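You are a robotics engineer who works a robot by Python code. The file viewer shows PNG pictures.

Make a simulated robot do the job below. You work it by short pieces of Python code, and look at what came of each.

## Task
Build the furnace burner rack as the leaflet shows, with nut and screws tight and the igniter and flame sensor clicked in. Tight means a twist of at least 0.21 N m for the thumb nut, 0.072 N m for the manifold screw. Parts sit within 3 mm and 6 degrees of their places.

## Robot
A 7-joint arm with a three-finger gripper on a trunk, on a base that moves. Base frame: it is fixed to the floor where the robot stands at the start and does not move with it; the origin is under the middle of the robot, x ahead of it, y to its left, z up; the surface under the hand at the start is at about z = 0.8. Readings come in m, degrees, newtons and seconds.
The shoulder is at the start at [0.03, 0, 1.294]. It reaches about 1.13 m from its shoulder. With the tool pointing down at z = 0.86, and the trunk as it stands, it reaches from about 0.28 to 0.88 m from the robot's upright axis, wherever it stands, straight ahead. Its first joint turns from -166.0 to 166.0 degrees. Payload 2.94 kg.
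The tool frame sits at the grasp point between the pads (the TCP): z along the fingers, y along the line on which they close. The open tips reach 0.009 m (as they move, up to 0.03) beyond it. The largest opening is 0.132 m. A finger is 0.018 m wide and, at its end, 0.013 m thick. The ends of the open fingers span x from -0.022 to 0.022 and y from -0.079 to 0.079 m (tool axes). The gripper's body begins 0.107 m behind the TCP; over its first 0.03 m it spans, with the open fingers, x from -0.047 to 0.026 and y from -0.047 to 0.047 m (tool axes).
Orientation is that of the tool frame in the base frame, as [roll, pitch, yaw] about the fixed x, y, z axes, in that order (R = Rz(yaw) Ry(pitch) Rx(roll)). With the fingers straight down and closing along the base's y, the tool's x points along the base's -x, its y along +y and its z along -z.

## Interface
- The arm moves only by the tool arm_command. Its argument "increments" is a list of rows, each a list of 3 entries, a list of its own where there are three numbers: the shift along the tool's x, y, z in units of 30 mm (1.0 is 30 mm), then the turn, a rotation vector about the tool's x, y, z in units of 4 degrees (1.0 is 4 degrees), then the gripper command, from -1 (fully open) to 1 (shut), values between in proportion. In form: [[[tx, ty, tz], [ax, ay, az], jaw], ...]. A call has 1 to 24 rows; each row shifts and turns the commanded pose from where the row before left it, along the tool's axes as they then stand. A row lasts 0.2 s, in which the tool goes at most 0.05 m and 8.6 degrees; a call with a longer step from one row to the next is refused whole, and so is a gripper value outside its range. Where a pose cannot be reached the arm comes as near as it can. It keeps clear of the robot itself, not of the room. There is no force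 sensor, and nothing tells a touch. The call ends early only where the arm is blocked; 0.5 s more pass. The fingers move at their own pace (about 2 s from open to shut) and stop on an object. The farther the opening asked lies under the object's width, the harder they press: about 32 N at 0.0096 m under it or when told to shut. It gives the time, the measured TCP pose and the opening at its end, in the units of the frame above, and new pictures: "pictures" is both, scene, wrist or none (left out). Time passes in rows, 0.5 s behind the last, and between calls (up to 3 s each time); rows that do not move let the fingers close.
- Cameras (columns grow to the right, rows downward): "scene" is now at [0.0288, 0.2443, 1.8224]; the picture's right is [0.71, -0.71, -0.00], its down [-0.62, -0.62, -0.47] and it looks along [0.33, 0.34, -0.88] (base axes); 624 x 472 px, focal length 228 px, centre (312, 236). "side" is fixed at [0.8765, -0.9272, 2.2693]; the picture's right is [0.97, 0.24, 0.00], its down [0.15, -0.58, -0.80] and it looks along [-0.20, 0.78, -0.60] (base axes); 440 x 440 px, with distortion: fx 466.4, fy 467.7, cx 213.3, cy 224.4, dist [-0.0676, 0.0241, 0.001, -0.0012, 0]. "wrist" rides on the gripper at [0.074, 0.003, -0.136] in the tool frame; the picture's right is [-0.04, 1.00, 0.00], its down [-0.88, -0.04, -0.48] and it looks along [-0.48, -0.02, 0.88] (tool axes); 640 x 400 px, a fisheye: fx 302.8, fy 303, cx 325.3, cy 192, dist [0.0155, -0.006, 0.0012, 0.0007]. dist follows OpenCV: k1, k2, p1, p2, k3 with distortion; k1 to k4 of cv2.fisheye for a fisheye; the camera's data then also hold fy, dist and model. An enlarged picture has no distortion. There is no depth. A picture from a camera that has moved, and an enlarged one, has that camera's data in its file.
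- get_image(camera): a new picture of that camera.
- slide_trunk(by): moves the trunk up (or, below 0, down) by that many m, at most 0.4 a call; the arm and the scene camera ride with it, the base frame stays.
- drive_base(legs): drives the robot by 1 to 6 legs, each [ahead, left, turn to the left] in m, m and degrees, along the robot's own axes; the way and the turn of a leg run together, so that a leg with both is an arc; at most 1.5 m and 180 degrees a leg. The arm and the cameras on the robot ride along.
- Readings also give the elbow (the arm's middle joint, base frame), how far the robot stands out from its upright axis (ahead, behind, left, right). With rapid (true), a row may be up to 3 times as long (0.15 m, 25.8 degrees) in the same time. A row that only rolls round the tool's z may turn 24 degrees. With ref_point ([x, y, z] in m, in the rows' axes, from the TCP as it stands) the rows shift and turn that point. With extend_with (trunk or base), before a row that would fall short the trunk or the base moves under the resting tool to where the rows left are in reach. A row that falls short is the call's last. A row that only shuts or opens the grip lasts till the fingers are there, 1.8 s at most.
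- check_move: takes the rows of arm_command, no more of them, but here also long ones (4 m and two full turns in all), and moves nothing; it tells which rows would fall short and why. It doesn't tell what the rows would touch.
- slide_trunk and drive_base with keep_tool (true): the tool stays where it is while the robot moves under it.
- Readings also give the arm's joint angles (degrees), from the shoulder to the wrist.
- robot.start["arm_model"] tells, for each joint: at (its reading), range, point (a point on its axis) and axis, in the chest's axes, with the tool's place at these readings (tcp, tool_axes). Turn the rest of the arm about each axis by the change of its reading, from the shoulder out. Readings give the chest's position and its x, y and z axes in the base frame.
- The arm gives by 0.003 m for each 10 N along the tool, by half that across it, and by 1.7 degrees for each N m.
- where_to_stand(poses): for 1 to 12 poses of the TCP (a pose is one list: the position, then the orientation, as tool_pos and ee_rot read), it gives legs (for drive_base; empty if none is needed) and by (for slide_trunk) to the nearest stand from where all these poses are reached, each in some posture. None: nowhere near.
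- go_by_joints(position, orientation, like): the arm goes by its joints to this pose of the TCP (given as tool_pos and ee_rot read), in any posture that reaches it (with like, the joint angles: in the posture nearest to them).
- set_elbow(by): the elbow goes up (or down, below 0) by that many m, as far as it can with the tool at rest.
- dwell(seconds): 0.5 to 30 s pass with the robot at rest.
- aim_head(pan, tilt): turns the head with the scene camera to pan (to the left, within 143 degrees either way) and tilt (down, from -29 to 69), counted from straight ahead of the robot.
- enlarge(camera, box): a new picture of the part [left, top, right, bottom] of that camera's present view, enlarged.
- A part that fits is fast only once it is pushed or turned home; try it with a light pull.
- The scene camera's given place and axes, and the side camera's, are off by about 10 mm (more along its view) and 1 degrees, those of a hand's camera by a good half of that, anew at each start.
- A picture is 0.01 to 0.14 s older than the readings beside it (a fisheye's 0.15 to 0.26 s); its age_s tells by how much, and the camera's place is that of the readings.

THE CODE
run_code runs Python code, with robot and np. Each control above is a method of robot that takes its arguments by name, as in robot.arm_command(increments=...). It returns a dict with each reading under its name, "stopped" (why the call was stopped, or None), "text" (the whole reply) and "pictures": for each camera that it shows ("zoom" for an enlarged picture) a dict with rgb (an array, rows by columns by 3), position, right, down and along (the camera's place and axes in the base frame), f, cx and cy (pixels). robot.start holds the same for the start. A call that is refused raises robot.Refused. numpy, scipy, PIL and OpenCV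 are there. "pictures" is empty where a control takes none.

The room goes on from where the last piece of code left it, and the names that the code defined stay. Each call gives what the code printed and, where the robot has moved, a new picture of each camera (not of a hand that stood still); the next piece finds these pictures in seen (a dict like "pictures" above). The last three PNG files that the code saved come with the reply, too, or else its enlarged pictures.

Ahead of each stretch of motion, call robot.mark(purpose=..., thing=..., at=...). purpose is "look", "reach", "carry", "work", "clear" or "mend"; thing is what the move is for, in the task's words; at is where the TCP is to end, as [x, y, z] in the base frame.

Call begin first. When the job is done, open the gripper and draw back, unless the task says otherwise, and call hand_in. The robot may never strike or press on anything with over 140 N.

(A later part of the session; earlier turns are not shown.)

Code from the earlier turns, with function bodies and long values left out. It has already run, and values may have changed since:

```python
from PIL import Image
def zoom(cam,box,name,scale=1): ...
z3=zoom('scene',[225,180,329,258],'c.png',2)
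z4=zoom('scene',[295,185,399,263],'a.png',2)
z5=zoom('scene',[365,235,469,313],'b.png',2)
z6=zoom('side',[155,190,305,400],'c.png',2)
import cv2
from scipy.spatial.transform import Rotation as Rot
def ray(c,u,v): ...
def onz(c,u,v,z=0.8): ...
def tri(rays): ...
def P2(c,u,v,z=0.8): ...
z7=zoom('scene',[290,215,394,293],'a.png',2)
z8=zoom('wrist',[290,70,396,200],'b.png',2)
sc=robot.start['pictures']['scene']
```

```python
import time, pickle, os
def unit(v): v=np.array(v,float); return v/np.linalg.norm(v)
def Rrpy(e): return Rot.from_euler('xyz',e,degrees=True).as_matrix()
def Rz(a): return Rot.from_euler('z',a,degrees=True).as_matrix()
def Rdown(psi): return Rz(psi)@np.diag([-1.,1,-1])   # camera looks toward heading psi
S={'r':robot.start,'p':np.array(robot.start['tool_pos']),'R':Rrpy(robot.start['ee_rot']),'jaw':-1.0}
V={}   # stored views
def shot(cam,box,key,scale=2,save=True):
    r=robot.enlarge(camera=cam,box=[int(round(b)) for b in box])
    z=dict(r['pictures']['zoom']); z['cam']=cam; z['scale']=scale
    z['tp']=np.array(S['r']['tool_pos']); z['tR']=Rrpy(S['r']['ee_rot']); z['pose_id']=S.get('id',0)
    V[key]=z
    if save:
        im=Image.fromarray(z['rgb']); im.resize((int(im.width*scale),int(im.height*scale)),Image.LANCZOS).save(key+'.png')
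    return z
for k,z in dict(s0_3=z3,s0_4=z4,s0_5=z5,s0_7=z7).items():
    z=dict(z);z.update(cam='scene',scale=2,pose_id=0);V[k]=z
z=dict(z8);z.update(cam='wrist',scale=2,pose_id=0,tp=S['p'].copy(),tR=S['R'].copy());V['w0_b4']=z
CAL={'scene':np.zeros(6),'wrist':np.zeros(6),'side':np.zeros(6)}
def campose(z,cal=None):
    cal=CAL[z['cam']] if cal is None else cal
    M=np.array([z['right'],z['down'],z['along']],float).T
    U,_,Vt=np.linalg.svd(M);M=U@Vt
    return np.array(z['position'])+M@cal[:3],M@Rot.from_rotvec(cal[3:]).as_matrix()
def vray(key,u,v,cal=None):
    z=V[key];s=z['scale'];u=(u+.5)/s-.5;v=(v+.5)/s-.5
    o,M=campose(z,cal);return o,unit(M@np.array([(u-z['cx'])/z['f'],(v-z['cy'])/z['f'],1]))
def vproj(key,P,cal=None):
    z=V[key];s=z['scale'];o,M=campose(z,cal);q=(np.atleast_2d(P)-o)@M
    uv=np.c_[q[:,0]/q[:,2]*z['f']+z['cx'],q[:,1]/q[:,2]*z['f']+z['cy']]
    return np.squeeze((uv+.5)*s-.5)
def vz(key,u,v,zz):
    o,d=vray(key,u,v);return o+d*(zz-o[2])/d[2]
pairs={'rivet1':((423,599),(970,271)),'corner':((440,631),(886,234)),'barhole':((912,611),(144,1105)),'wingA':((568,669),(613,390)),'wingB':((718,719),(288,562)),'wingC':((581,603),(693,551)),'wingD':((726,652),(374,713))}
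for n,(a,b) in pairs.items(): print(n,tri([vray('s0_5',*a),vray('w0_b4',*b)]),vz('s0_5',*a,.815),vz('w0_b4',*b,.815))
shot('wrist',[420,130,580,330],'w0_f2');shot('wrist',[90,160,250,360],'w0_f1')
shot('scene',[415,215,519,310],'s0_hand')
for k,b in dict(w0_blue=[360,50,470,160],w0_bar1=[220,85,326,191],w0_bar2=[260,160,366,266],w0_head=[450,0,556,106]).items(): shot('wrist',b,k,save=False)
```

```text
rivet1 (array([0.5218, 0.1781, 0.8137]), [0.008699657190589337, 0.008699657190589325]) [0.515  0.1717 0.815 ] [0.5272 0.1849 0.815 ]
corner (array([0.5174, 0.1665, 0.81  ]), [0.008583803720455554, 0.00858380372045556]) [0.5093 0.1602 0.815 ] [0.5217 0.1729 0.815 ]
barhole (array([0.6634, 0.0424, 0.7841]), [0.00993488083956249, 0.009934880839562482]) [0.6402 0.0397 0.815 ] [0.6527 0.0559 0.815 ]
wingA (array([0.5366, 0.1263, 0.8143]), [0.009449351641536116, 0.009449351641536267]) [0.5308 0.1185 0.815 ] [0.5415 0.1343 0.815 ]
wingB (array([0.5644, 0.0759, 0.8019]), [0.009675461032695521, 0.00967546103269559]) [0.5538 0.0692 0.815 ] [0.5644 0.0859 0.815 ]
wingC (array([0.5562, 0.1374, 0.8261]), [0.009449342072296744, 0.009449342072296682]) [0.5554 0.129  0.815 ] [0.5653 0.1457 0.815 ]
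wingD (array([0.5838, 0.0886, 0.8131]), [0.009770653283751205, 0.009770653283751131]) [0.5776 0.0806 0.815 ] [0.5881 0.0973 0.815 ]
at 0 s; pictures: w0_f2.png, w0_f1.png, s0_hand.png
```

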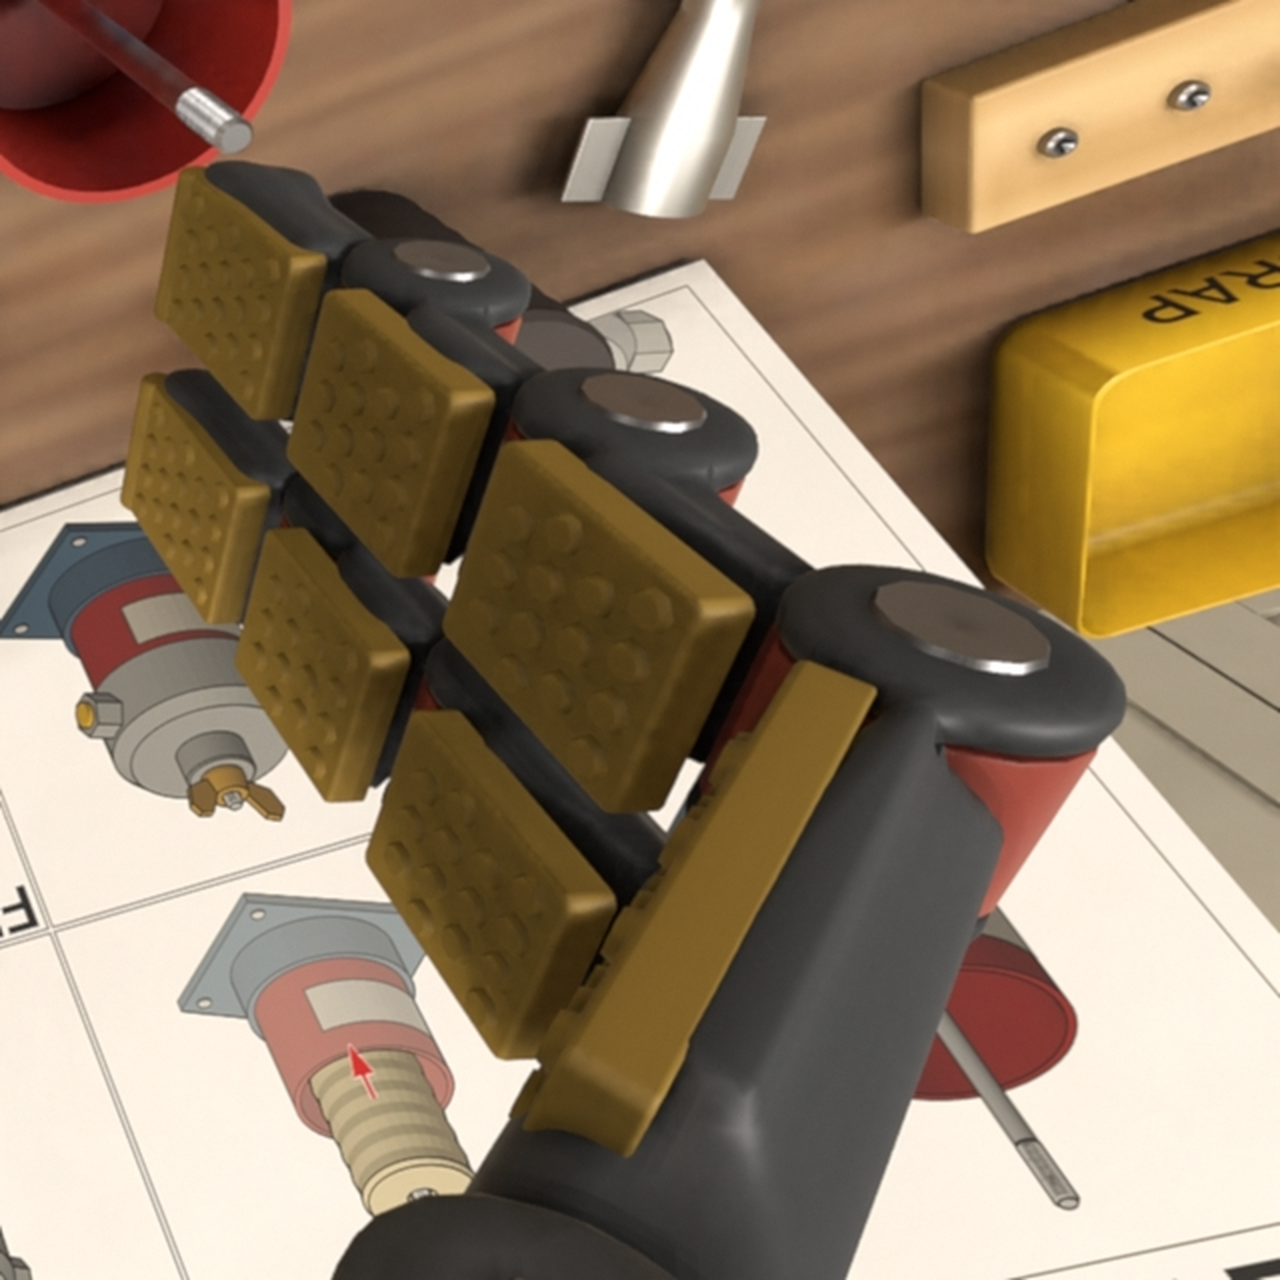

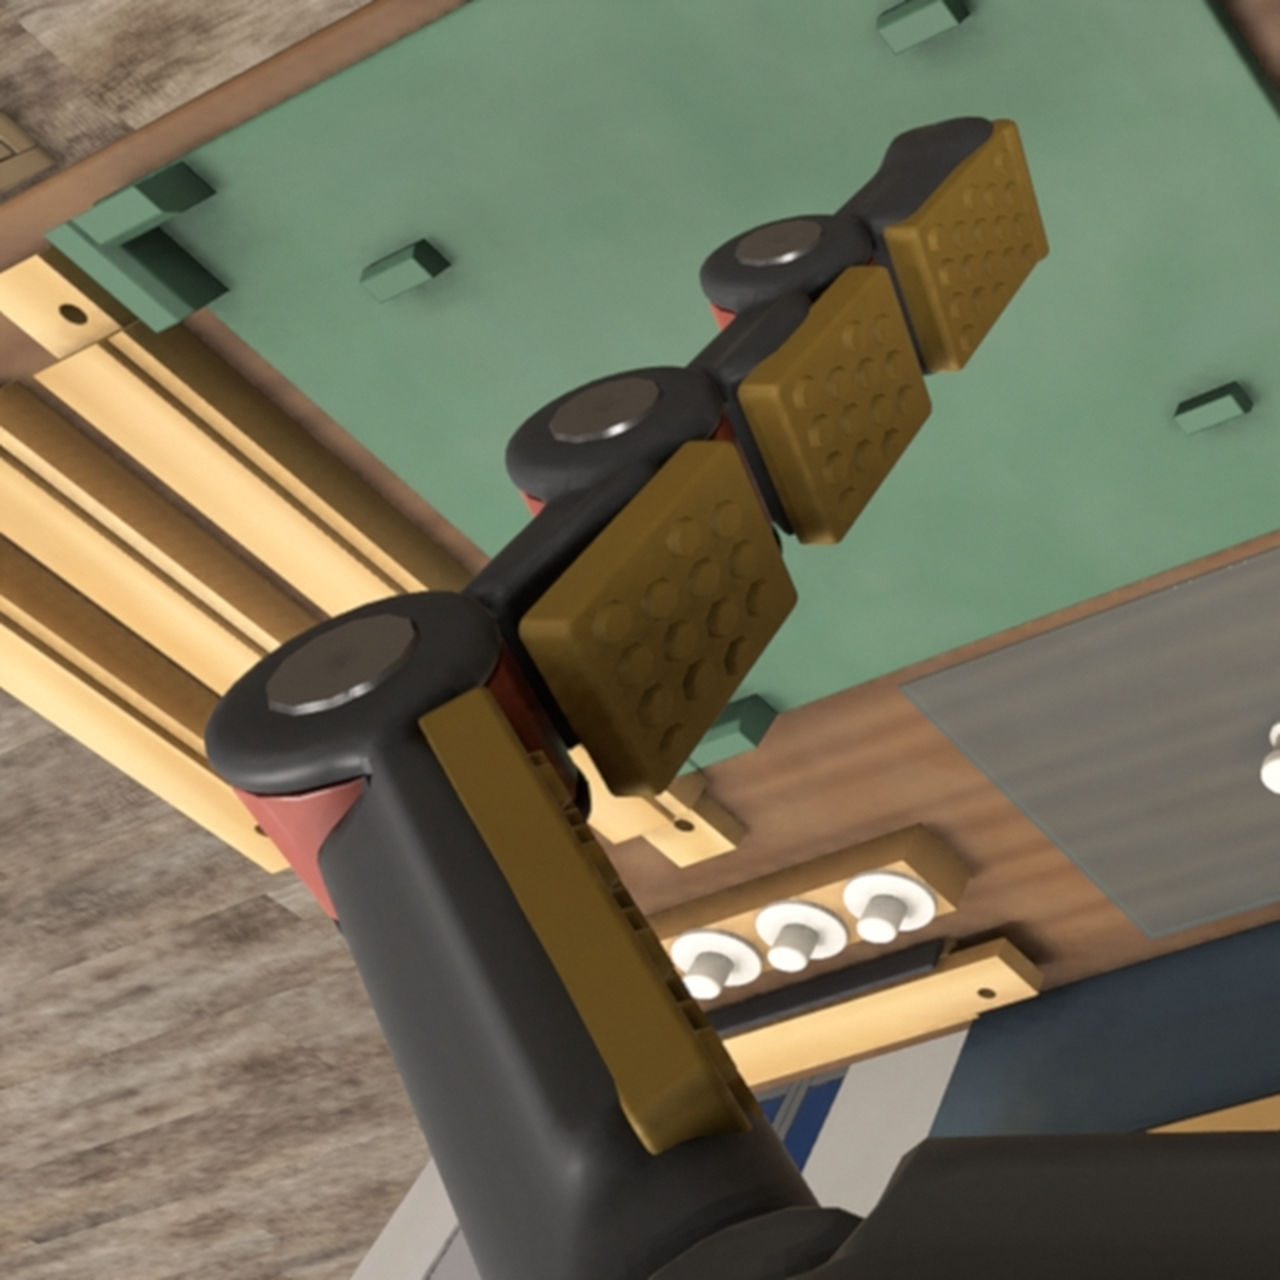

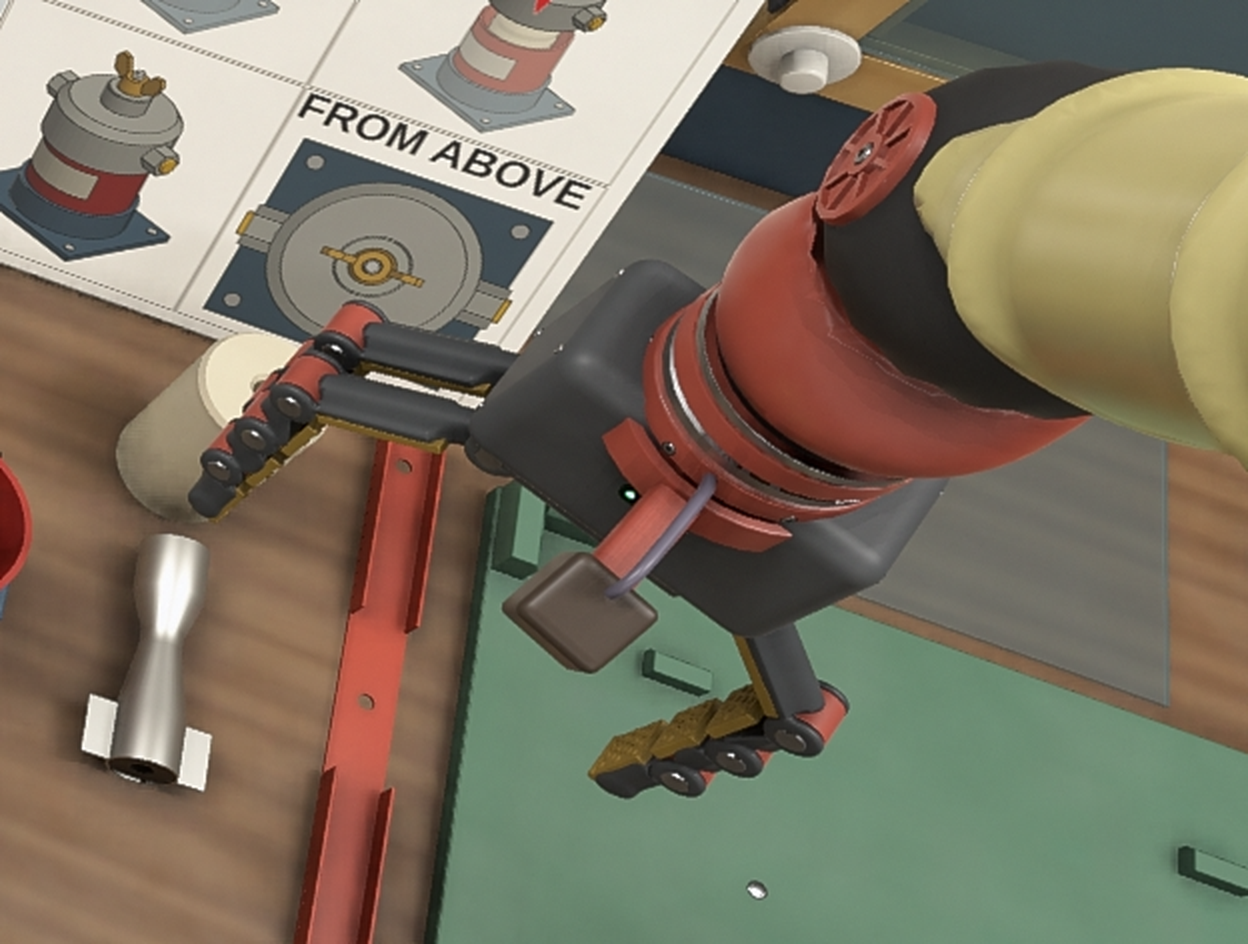

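```python
def t2w(key,P): z=V[key]; return z['tp']+np.atleast_2d(P)@z['tR'].T
for key,P,uv in [('w0_f2',(.022,.066,.009),(181,170)),('w0_f2',(.004,.066,.009),(155,312)),('w0_f2',(-.004,.066,.009),(143,378)),('w0_f2',(-.022,.066,.009),(121,497)),('w0_f1',(.009,-.066,.009),(1017,125)),('w0_f1',(-.009,-.066,.009),(1049,250))]:
    o,d=vray(key,*uv);z=V[key];o=z['tR'].T@(o-z['tp']);d=z['tR'].T@d
    print(P,vproj(key,t2w(key,P)),uv,o+d*(P[2]-o[2])/d[2],V[key]['f'])
print(vproj('s0_hand',t2w('w0_f1',[(.009,-.066,.009),(-.009,-.066,.009),(.022,.066,.009)])))
z=V['w0_f1'];o,M=campose(z);print(z['tR'].T@(o-z['tp']),z['tR'].T@M)
shot('wrist',[436,138,496,238],'w0_f2t');shot('wrist',[160,170,230,240],'w0_f1t')
shot('side',[165,230,225,335],'d0_hand')
```

```text
(0.022, 0.066, 0.009) [163.0238 138.2437] (181, 170) [0.0182 0.0686 0.009 ] 684.7
(0.004, 0.066, 0.009) [138.3562 286.4791] (155, 312) [0.0006 0.0685 0.009 ] 684.7
(-0.004, 0.066, 0.009) [128.2252 347.359 ] (143, 378) [-0.0083  0.0684  0.009 ] 684.7
(-0.022, 0.066, 0.009) [107.075  474.4573] (121, 497) [-0.0255  0.0682  0.009 ] 684.7
(0.009, -0.066, 0.009) [1008.7194   99.5872] (1017, 125) [ 0.0057 -0.0658  0.009 ] 683.8
(-0.009, -0.066, 0.009) [1044.3417  232.0935] (1049, 250) [-0.0116 -0.066   0.009 ] 683.8
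[[549.4176 719.9175]
 [575.6764 682.4161]
 [182.4327 483.057 ]]
[ 0.074   0.0039 -0.136 ] [[-0.0428 -0.8777 -0.4774]
 [ 0.9991 -0.0383 -0.0192]
 [-0.0014 -0.4777  0.8785]]
at 0 s; pictures: w0_f2t.png, w0_f1t.png, d0_hand.png
```

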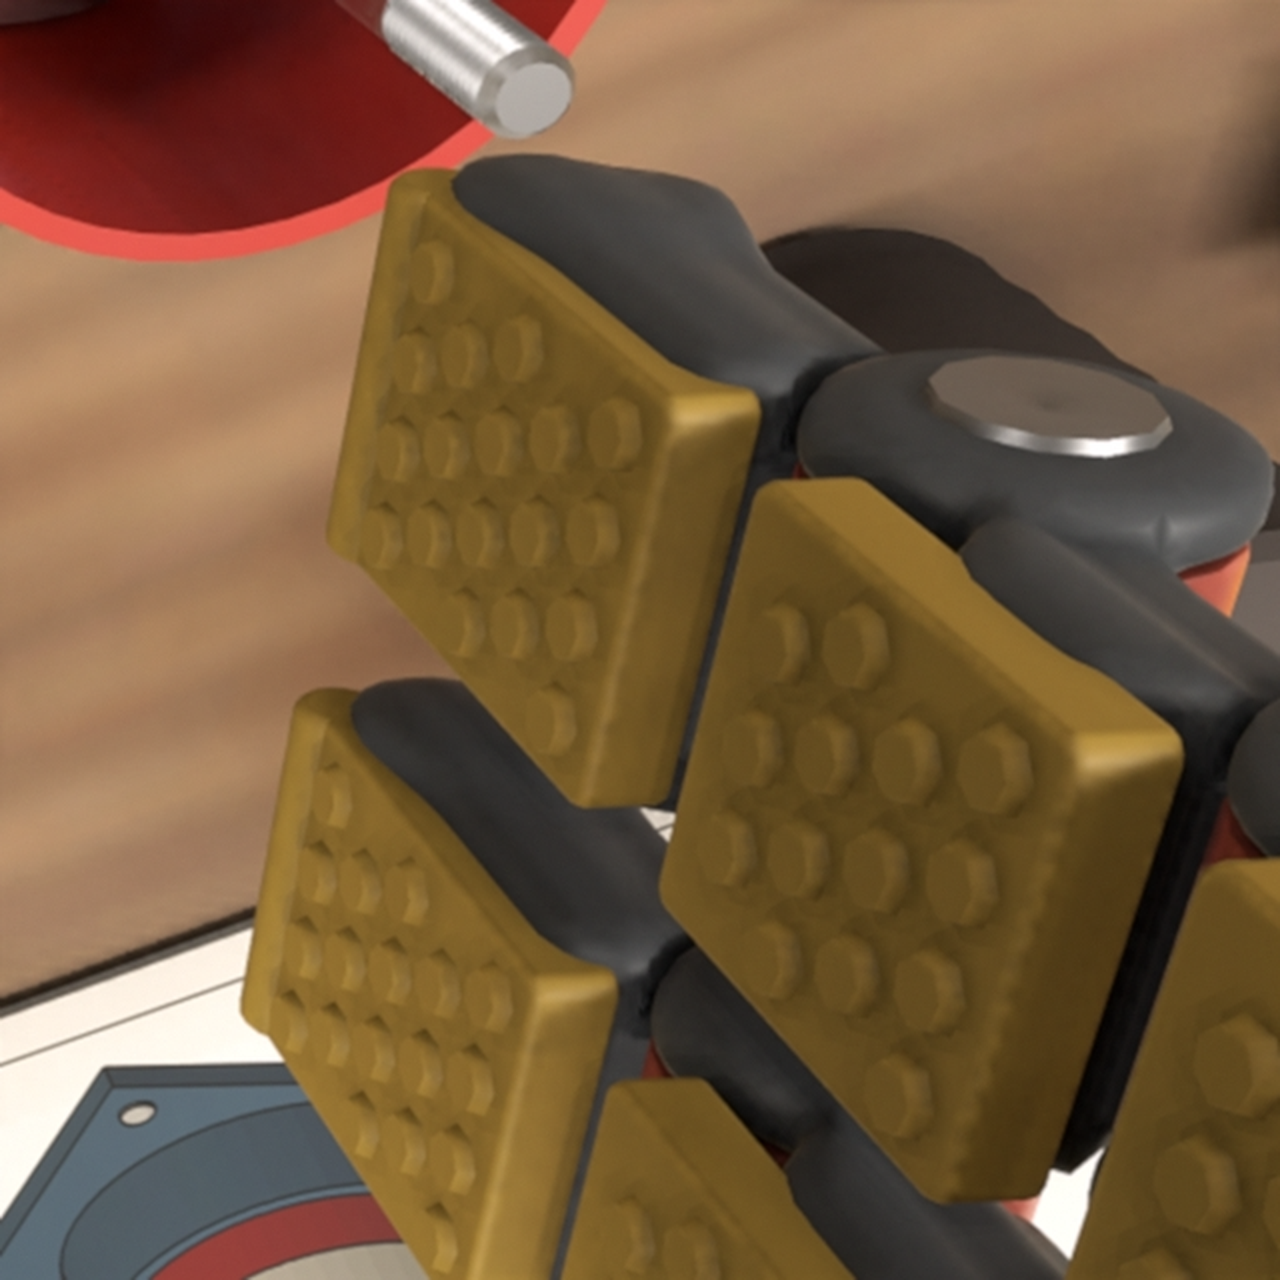

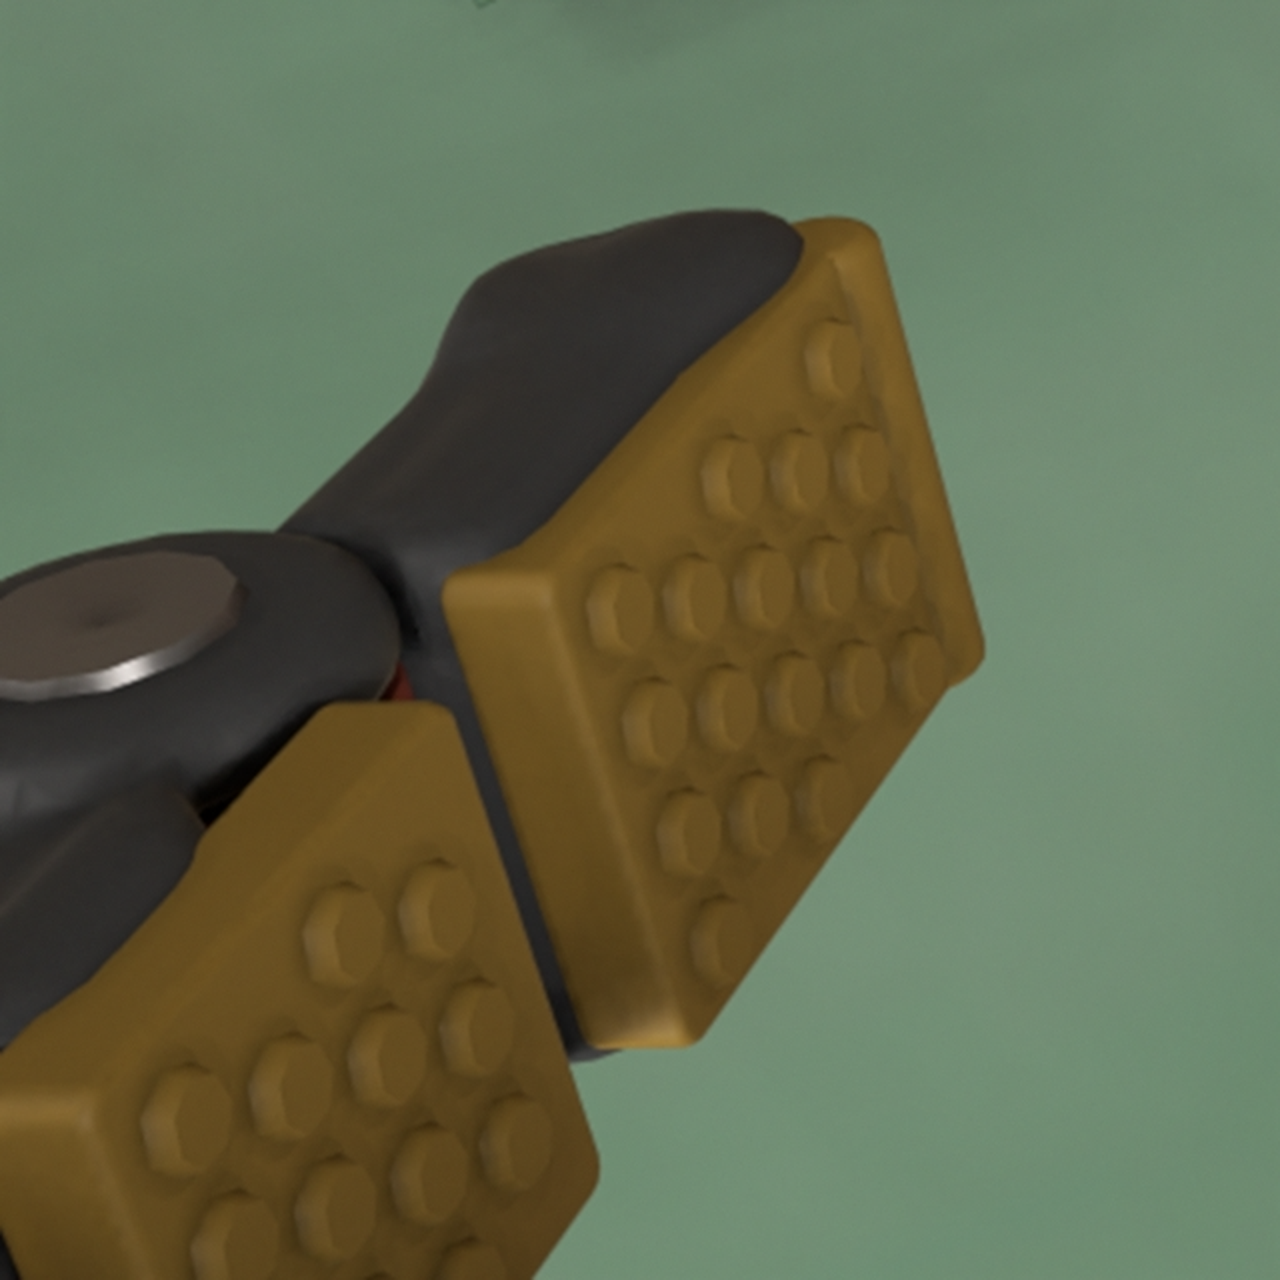

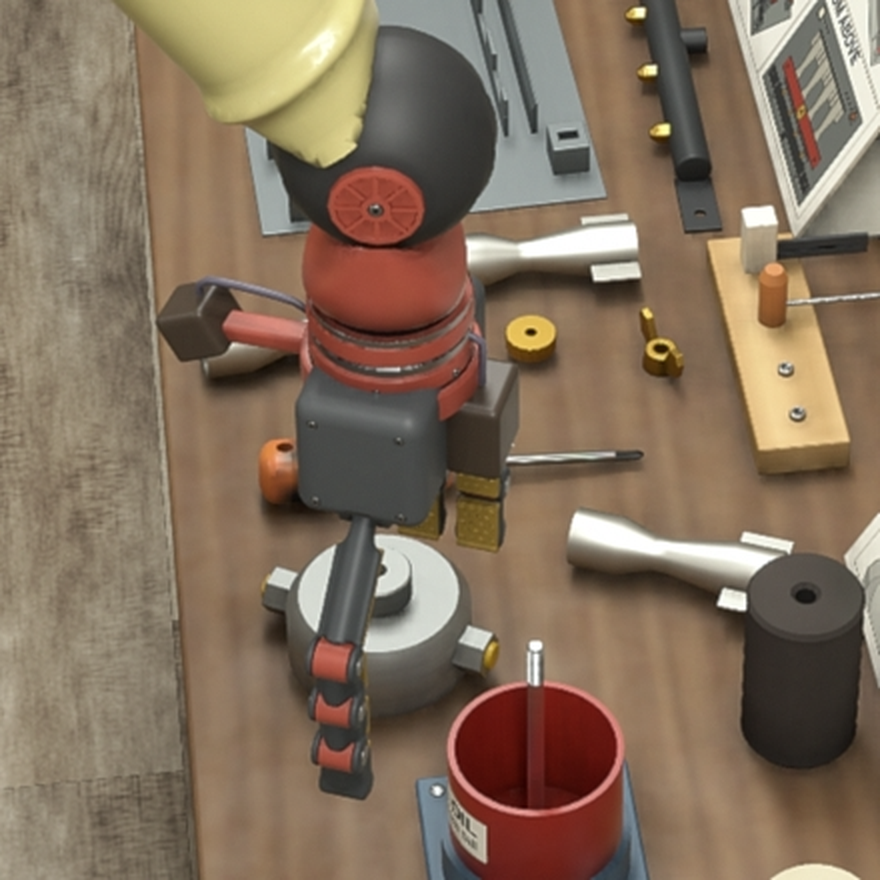

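```python
def J(gap): return float(np.clip(1-2*gap/0.132,-1,1))
def slerp(Ra,Rb,t): return Ra@Rot.from_rotvec(t*Rot.from_matrix(Ra.T@Rb).as_rotvec()).as_matrix()
def ang(Ra,Rb): return np.degrees(np.linalg.norm(Rot.from_matrix(Ra.T@Rb).as_rotvec()))
def plan(wps,v=0.04,w=8.0,blend=0.04,ease=(0.35,0.7),start=None,vend=None):
    """wps: list of (p,R,jaw); None keeps the last. Returns list of poses per row."""
    cur=start or (S['p'],S['R'],S['jaw']);W=[cur]
    for p,R,j in wps:
        W.append((W[-1][0] if p is None else np.array(p,float),W[-1][1] if R is None else R,W[-1][2] if j is None else j))
    def mix(a,b,t): return (a[0]+(b[0]-a[0])*t,slerp(a[1],b[1],t),a[2]+(b[2]-a[2])*t)
    L=[max(np.linalg.norm(b[0]-a[0]),1e-9) for a,b in zip(W,W[1:])]
    D=[W[0]]
    for i in range(len(W)-1):
        t0=0 if i==0 else min(0.5,blend/L[i]); t1=1 if i==len(W)-2 else 1-min(0.5,blend/L[i])
        D+=[mix(W[i],W[i+1],t) for t in np.linspace(t0,t1,60)[1:]]
        if i<len(W)-2:
            a=D[-1];c=mix(W[i+1],W[i+2],min(0.5,blend/L[i+1]))
            D+=[mix(mix(a,W[i+1],t),mix(W[i+1],c,t),t) for t in np.linspace(0,1,30)[1:]]
    c=np.r_[0,np.cumsum([max(np.linalg.norm(b[0]-a[0])/v,ang(a[1],b[1])/w,1e-9) for a,b in zip(D,D[1:])])]
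    n=1
    while True:
        st=np.ones(n)
        for k,e in enumerate(ease):
            if k<n: st[k]=min(st[k],e);st[n-1-k]=min(st[n-1-k],e)
        if st.sum()>=c[-1]: break
        n+=1
    out=[]
    for s in np.cumsum(st)/st.sum()*c[-1]:
        i=int(min(max(np.searchsorted(c,s),1),len(D)-1));out.append(mix(D[i-1],D[i],min(1,(s-c[i-1])/(c[i]-c[i-1]))))
    return out
def torows(poses,p=None,R=None):
    p=S['p'] if p is None else p;R=S['R'] if R is None else R;rows=[]
    for q,Q,j in poses:
        rows.append([(R.T@(q-p)/0.03).tolist(),(np.degrees(Rot.from_matrix(R.T@Q).as_rotvec())/4).tolist(),float(np.clip(j,-1,1))]);p,R=q,Q
    return rows
LOG=[]
def took(r):
    S['r']=r;S['id']=S.get('id',0)+1;LOG.append({k:v for k,v in r.items() if k!='pictures'})
def status():
    r=S['r'];R=Rrpy(r['ee_rot'])
    print('t',r['t'],'pos',r['tool_pos'],'rot',r['ee_rot'],'gap',r['finger_gap'],'j',r['joint angles'],'stop',r['stopped'])
    print('  meas-cmd mm',(np.array(r['tool_pos'])-S['p'])*1e3,'deg',np.degrees(Rot.from_matrix(R@S['R'].T).as_rotvec()),'base',r['robot x, y, heading'],'chest z',r['chest position'][2])
def run(poses,quiet=False,**kw):
    nch=int(np.ceil(len(poses)/24));k=int(np.ceil(len(poses)/nch))
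    for i in range(0,len(poses),k):
        ch=poses[i:i+k];r=robot.arm_command(increments=torows(ch),**kw);took(r)
        S['p'],S['R'],S['jaw']=ch[-1]
        if r['stopped']:
            print('STOPPED',r['text']);status();return r
    if not quiet: print(len(poses),'rows');status()
    return r
def go(wps,**kw):
    rk={k:kw.pop(k) for k in ('rapid','quiet','extend_with') if k in kw}
    return run(plan(wps,**kw),**rk)
def grip(j,n=1,**kw): return run([(S['p'],S['R'],j)]*n,**kw)
def mark(purpose,thing,at): robot.mark(purpose=purpose,thing=thing,at=[round(float(x),4) for x in at])
CAL['wrist'][:3]=(V['w0_f1']['tR'].T@campose(V['w0_f1'])[1]).T@np.array([0.0034,-0.001,0])
a=(vz('w0_b4',360,523,.815)+vz('w0_b4',540,427,.815))/2;b=(vz('w0_b4',682,1112,.815)+vz('w0_b4',845,1050,.815))/2
print(a,b,np.linalg.norm(b-a));d=unit(b-a);psi=np.degrees(np.arctan2(d[1],d[0]));g=a+d*0.0575;print(psi,g)
hov=np.r_[g[:2],0.915]
mark('reach','burner',np.r_[g[:2],0.833])
go([(np.r_[g[:2],0.98],Rdown(psi),J(0.05)),(hov,None,None)],v=0.03)
```

```text
[0.5493 0.1093 0.815 ] [0.6493 0.1558 0.815 ] 0.11029596167945575
24.93137947205939 [0.6014 0.1335 0.815 ]
9 rows
t 3.2 pos [0.6002, 0.1317, 0.9175] rot [-179.9, 0.2, -155.0] gap 0.0503 j [-13.0, 34.4, 30.9, 86.6, -0.1, 27.5, -11.8] stop None
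  meas-cmd mm [-1.2352 -1.8288  2.5   ] deg [-0.0062 -0.2235  0.0684] base [0.0016, 0.0023, 0.2] chest z 1.2944
at 3 s; pictures: scene, wrist, side
```

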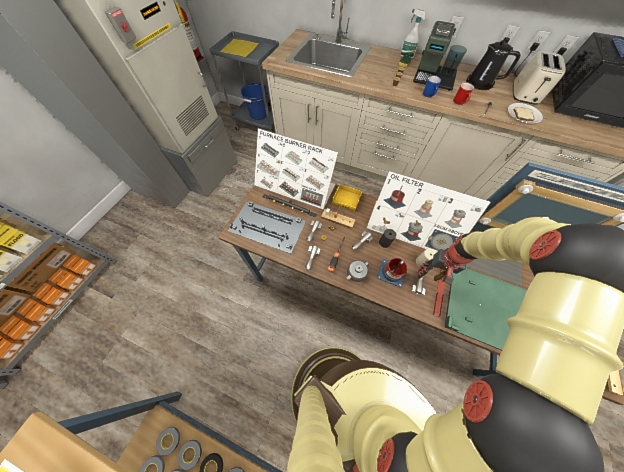

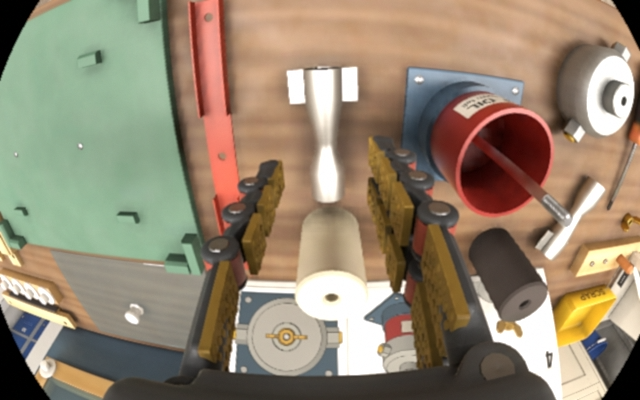

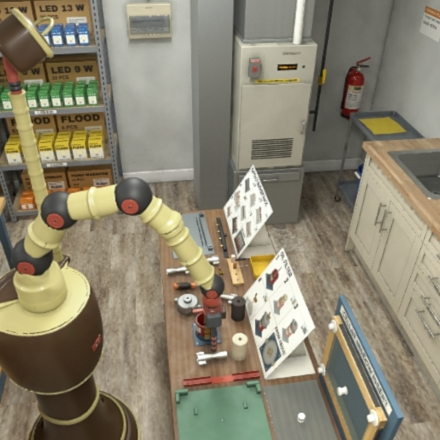

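```python
r=robot.get_image(camera='wrist');print({k:v for k,v in r.items() if k!='pictures'})
print({k:v for k,v in r['pictures']['wrist'].items() if k!='rgb'})
print({k:v for k,v in seen['wrist'].items() if k!='rgb'})
shot('wrist',[250,55,400,215],'w1_b4');shot('wrist',[390,50,540,200],'w1_blue');shot('wrist',[170,5,300,200],'w1_bar')
```

```text
{'stopped': None, 'text': 'taken', 'taken': ''}
{'position': array([0.5316, 0.1031, 1.0536]), 'right': array([-0.3811,  0.9245, -0.002 ]), 'down': array([0.8115, 0.3355, 0.4785]), 'along': array([ 0.4431,  0.1808, -0.878 ]), 'f': 302.8, 'cx': 325.3, 'cy': 192.0, 'fy': 303.0, 'dist': array([ 0.0155, -0.006 ,  0.0012,  0.0007]), 'model': 'fisheye', 'age_s': 0.167}
{'position': array([0.5316, 0.1031, 1.0536]), 'right': array([-0.3811,  0.9245, -0.002 ]), 'down': array([0.8115, 0.3355, 0.4785]), 'along': array([ 0.4431,  0.1808, -0.878 ]), 'f': 302.8, 'cx': 325.3, 'cy': 192.0, 'fy': 303.0, 'dist': array([ 0.0155, -0.006 ,  0.0012,  0.0007]), 'model': 'fisheye', 'age_s': 0.167}
at 3 s; pictures: w1_b4.png, w1_blue.png, w1_bar.png
```

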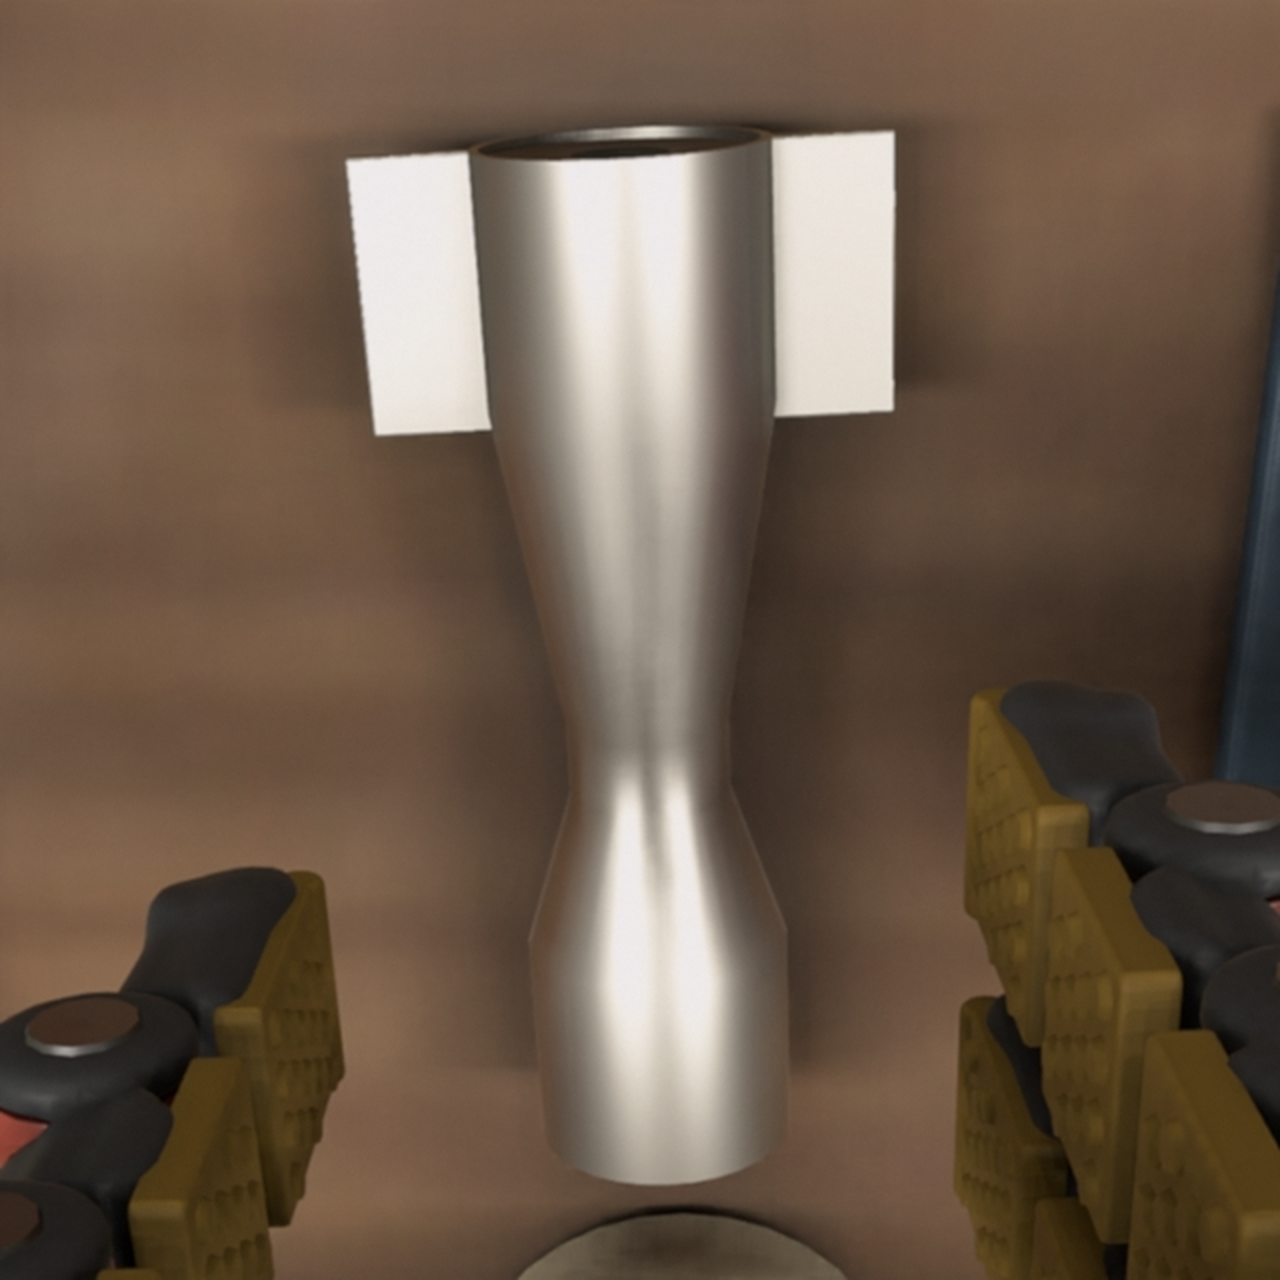

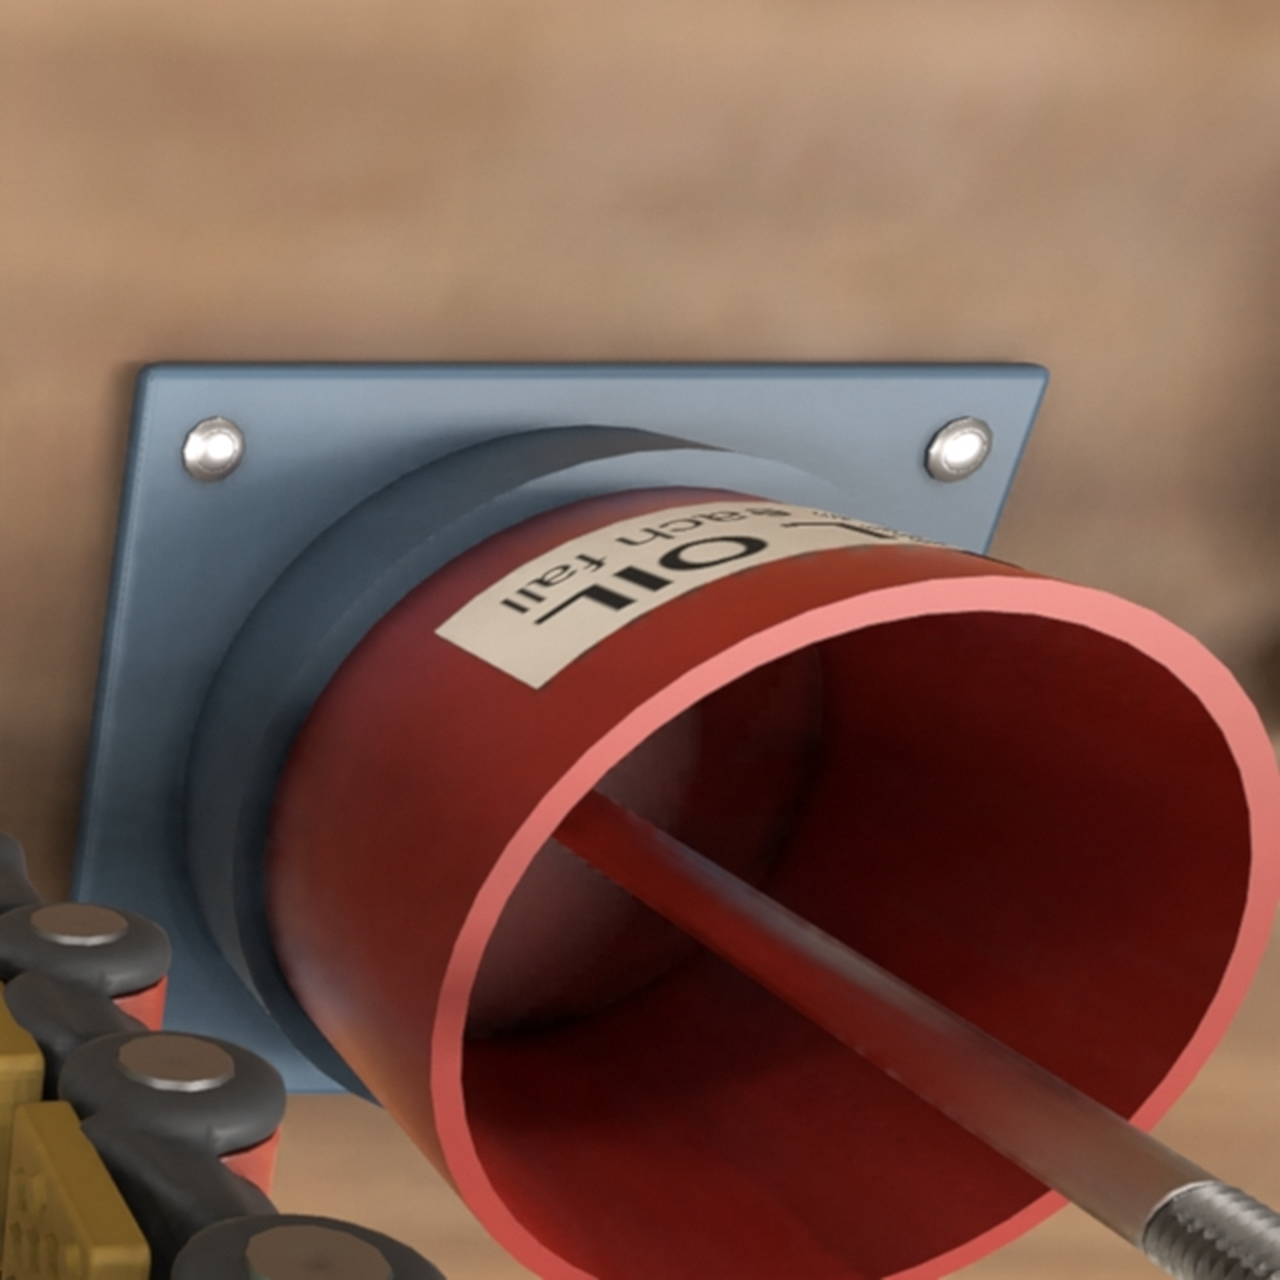

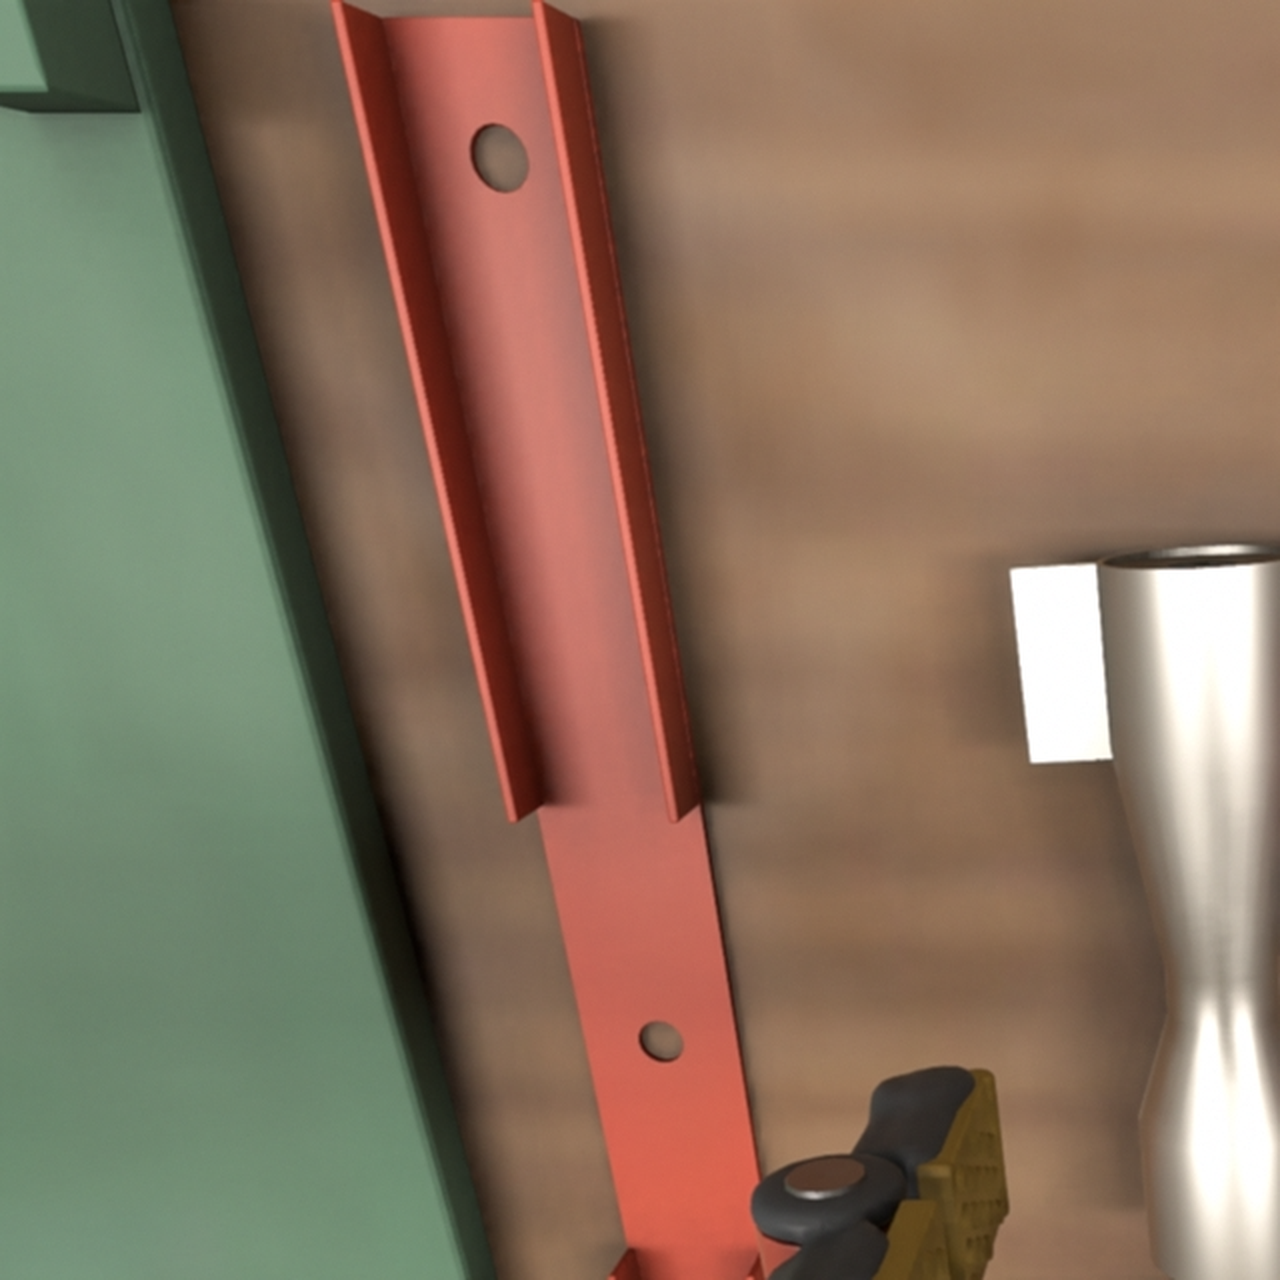

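```python
from scipy.optimize import least_squares
for k in ('w0_f1','w1_b4'):
    z=V[k];o,M=campose(z,np.zeros(6));print(z['tR'].T@(o-z['tp']),Rot.from_matrix(z['tR'].T@M).as_euler('xyz',degrees=True))
OBS=[]  # (key,name,u,v)
def ob(key,**pts):
    global OBS
    for n,(u,v) in pts.items():
        OBS=[o for o in OBS if not(o[0]==key and o[1]==n)];OBS.append((key,n,u,v))
TOBS=[] # (key,(x,y,z) tool,u,v,sigma)
for key,P,uv in [('w0_f2t',(.022,.066,.009),(389,176)),('w0_f2t',(.004,.066,.009),(325,552)),('w0_f2t',(-.004,.066,.009),(294,696)),('w0_f2t',(-.022,.066,.009),(239,1025)),('w0_f1t',(.009,-.066,.009),(878,222)),('w0_f1t',(-.009,-.066,.009),(989,668)),('s0_hand',(.009,-.066,.009),(590,776))]:
    TOBS.append((key,P,*uv,0.001))
ob('w0_b4',rivet1=(970,271),barC=(144,1105),b4A=(613,390),b4B=(288,562),b4C=(693,551),b4D=(374,713),lab1=(1173,375),lab2=(1220,418),rivet3=(1154,776))
ob('s0_5',rivet1=(423,599),barC=(912,611),b4A=(568,669),b4B=(718,719),b4C=(581,603),b4D=(726,652),rivet2=(175,502),barN=(862,927),barF=(958,326))
ob('w1_b4',b4A=(894,130),b4B=(347,159),b4C=(893,409),b4D=(376,435))
ob('w1_blue',rivet1=(213,449),rivet2=(959,449),lab1=(435,632),lab2=(537,689))
ob('w1_bar',barC=(661,1041),barN=(499,158))
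for k in ('w0_blue','w0_bar1','w0_bar2'):
    Image.fromarray(V[k]['rgb']).resize((1280,1280),Image.LANCZOS).save(k+'.png')
for n in ('rivet1','barC','b4A','b4B','b4C','b4D','lab1','lab2'): print(n,tri([vray(k,u,v) for k,m,u,v in OBS if m==n and k[0]=='w']))
```

```text
[ 0.074   0.0039 -0.136 ] [-28.538    0.0823  92.454 ]
[ 0.0738  0.0028 -0.1364] [-28.3855  -0.0221  92.5977]
rivet1 (array([0.5267, 0.1865, 0.7975]), [0.0003510869797415528, 0.00035108697974141687])
barC (array([0.6272, 0.0618, 0.8609]), [0.00022439922218513625, 0.00022439922218515942])
b4A (array([0.5397, 0.133 , 0.8058]), [0.0008261155249209876, 0.0008261155249210227])
b4B (array([0.5628, 0.0831, 0.8087]), [0.0013143730274292956, 0.0013143730274293203])
b4C (array([0.5654, 0.1453, 0.8009]), [0.0005116573511614871, 0.0005116573511614316])
b4D (array([0.5913, 0.0942, 0.7942]), [0.0011260574711246837, 0.001126057471124695])
lab1 (array([0.5344, 0.2081, 0.8375]), [9.20947059778966e-05, 9.209470597779634e-05])
lab2 (array([0.5345, 0.2082, 0.8639]), [0.00011278429406069604, 0.00011278429406062937])
at 3 s; pictures: w0_blue.png, w0_bar1.png, w0_bar2.png
```

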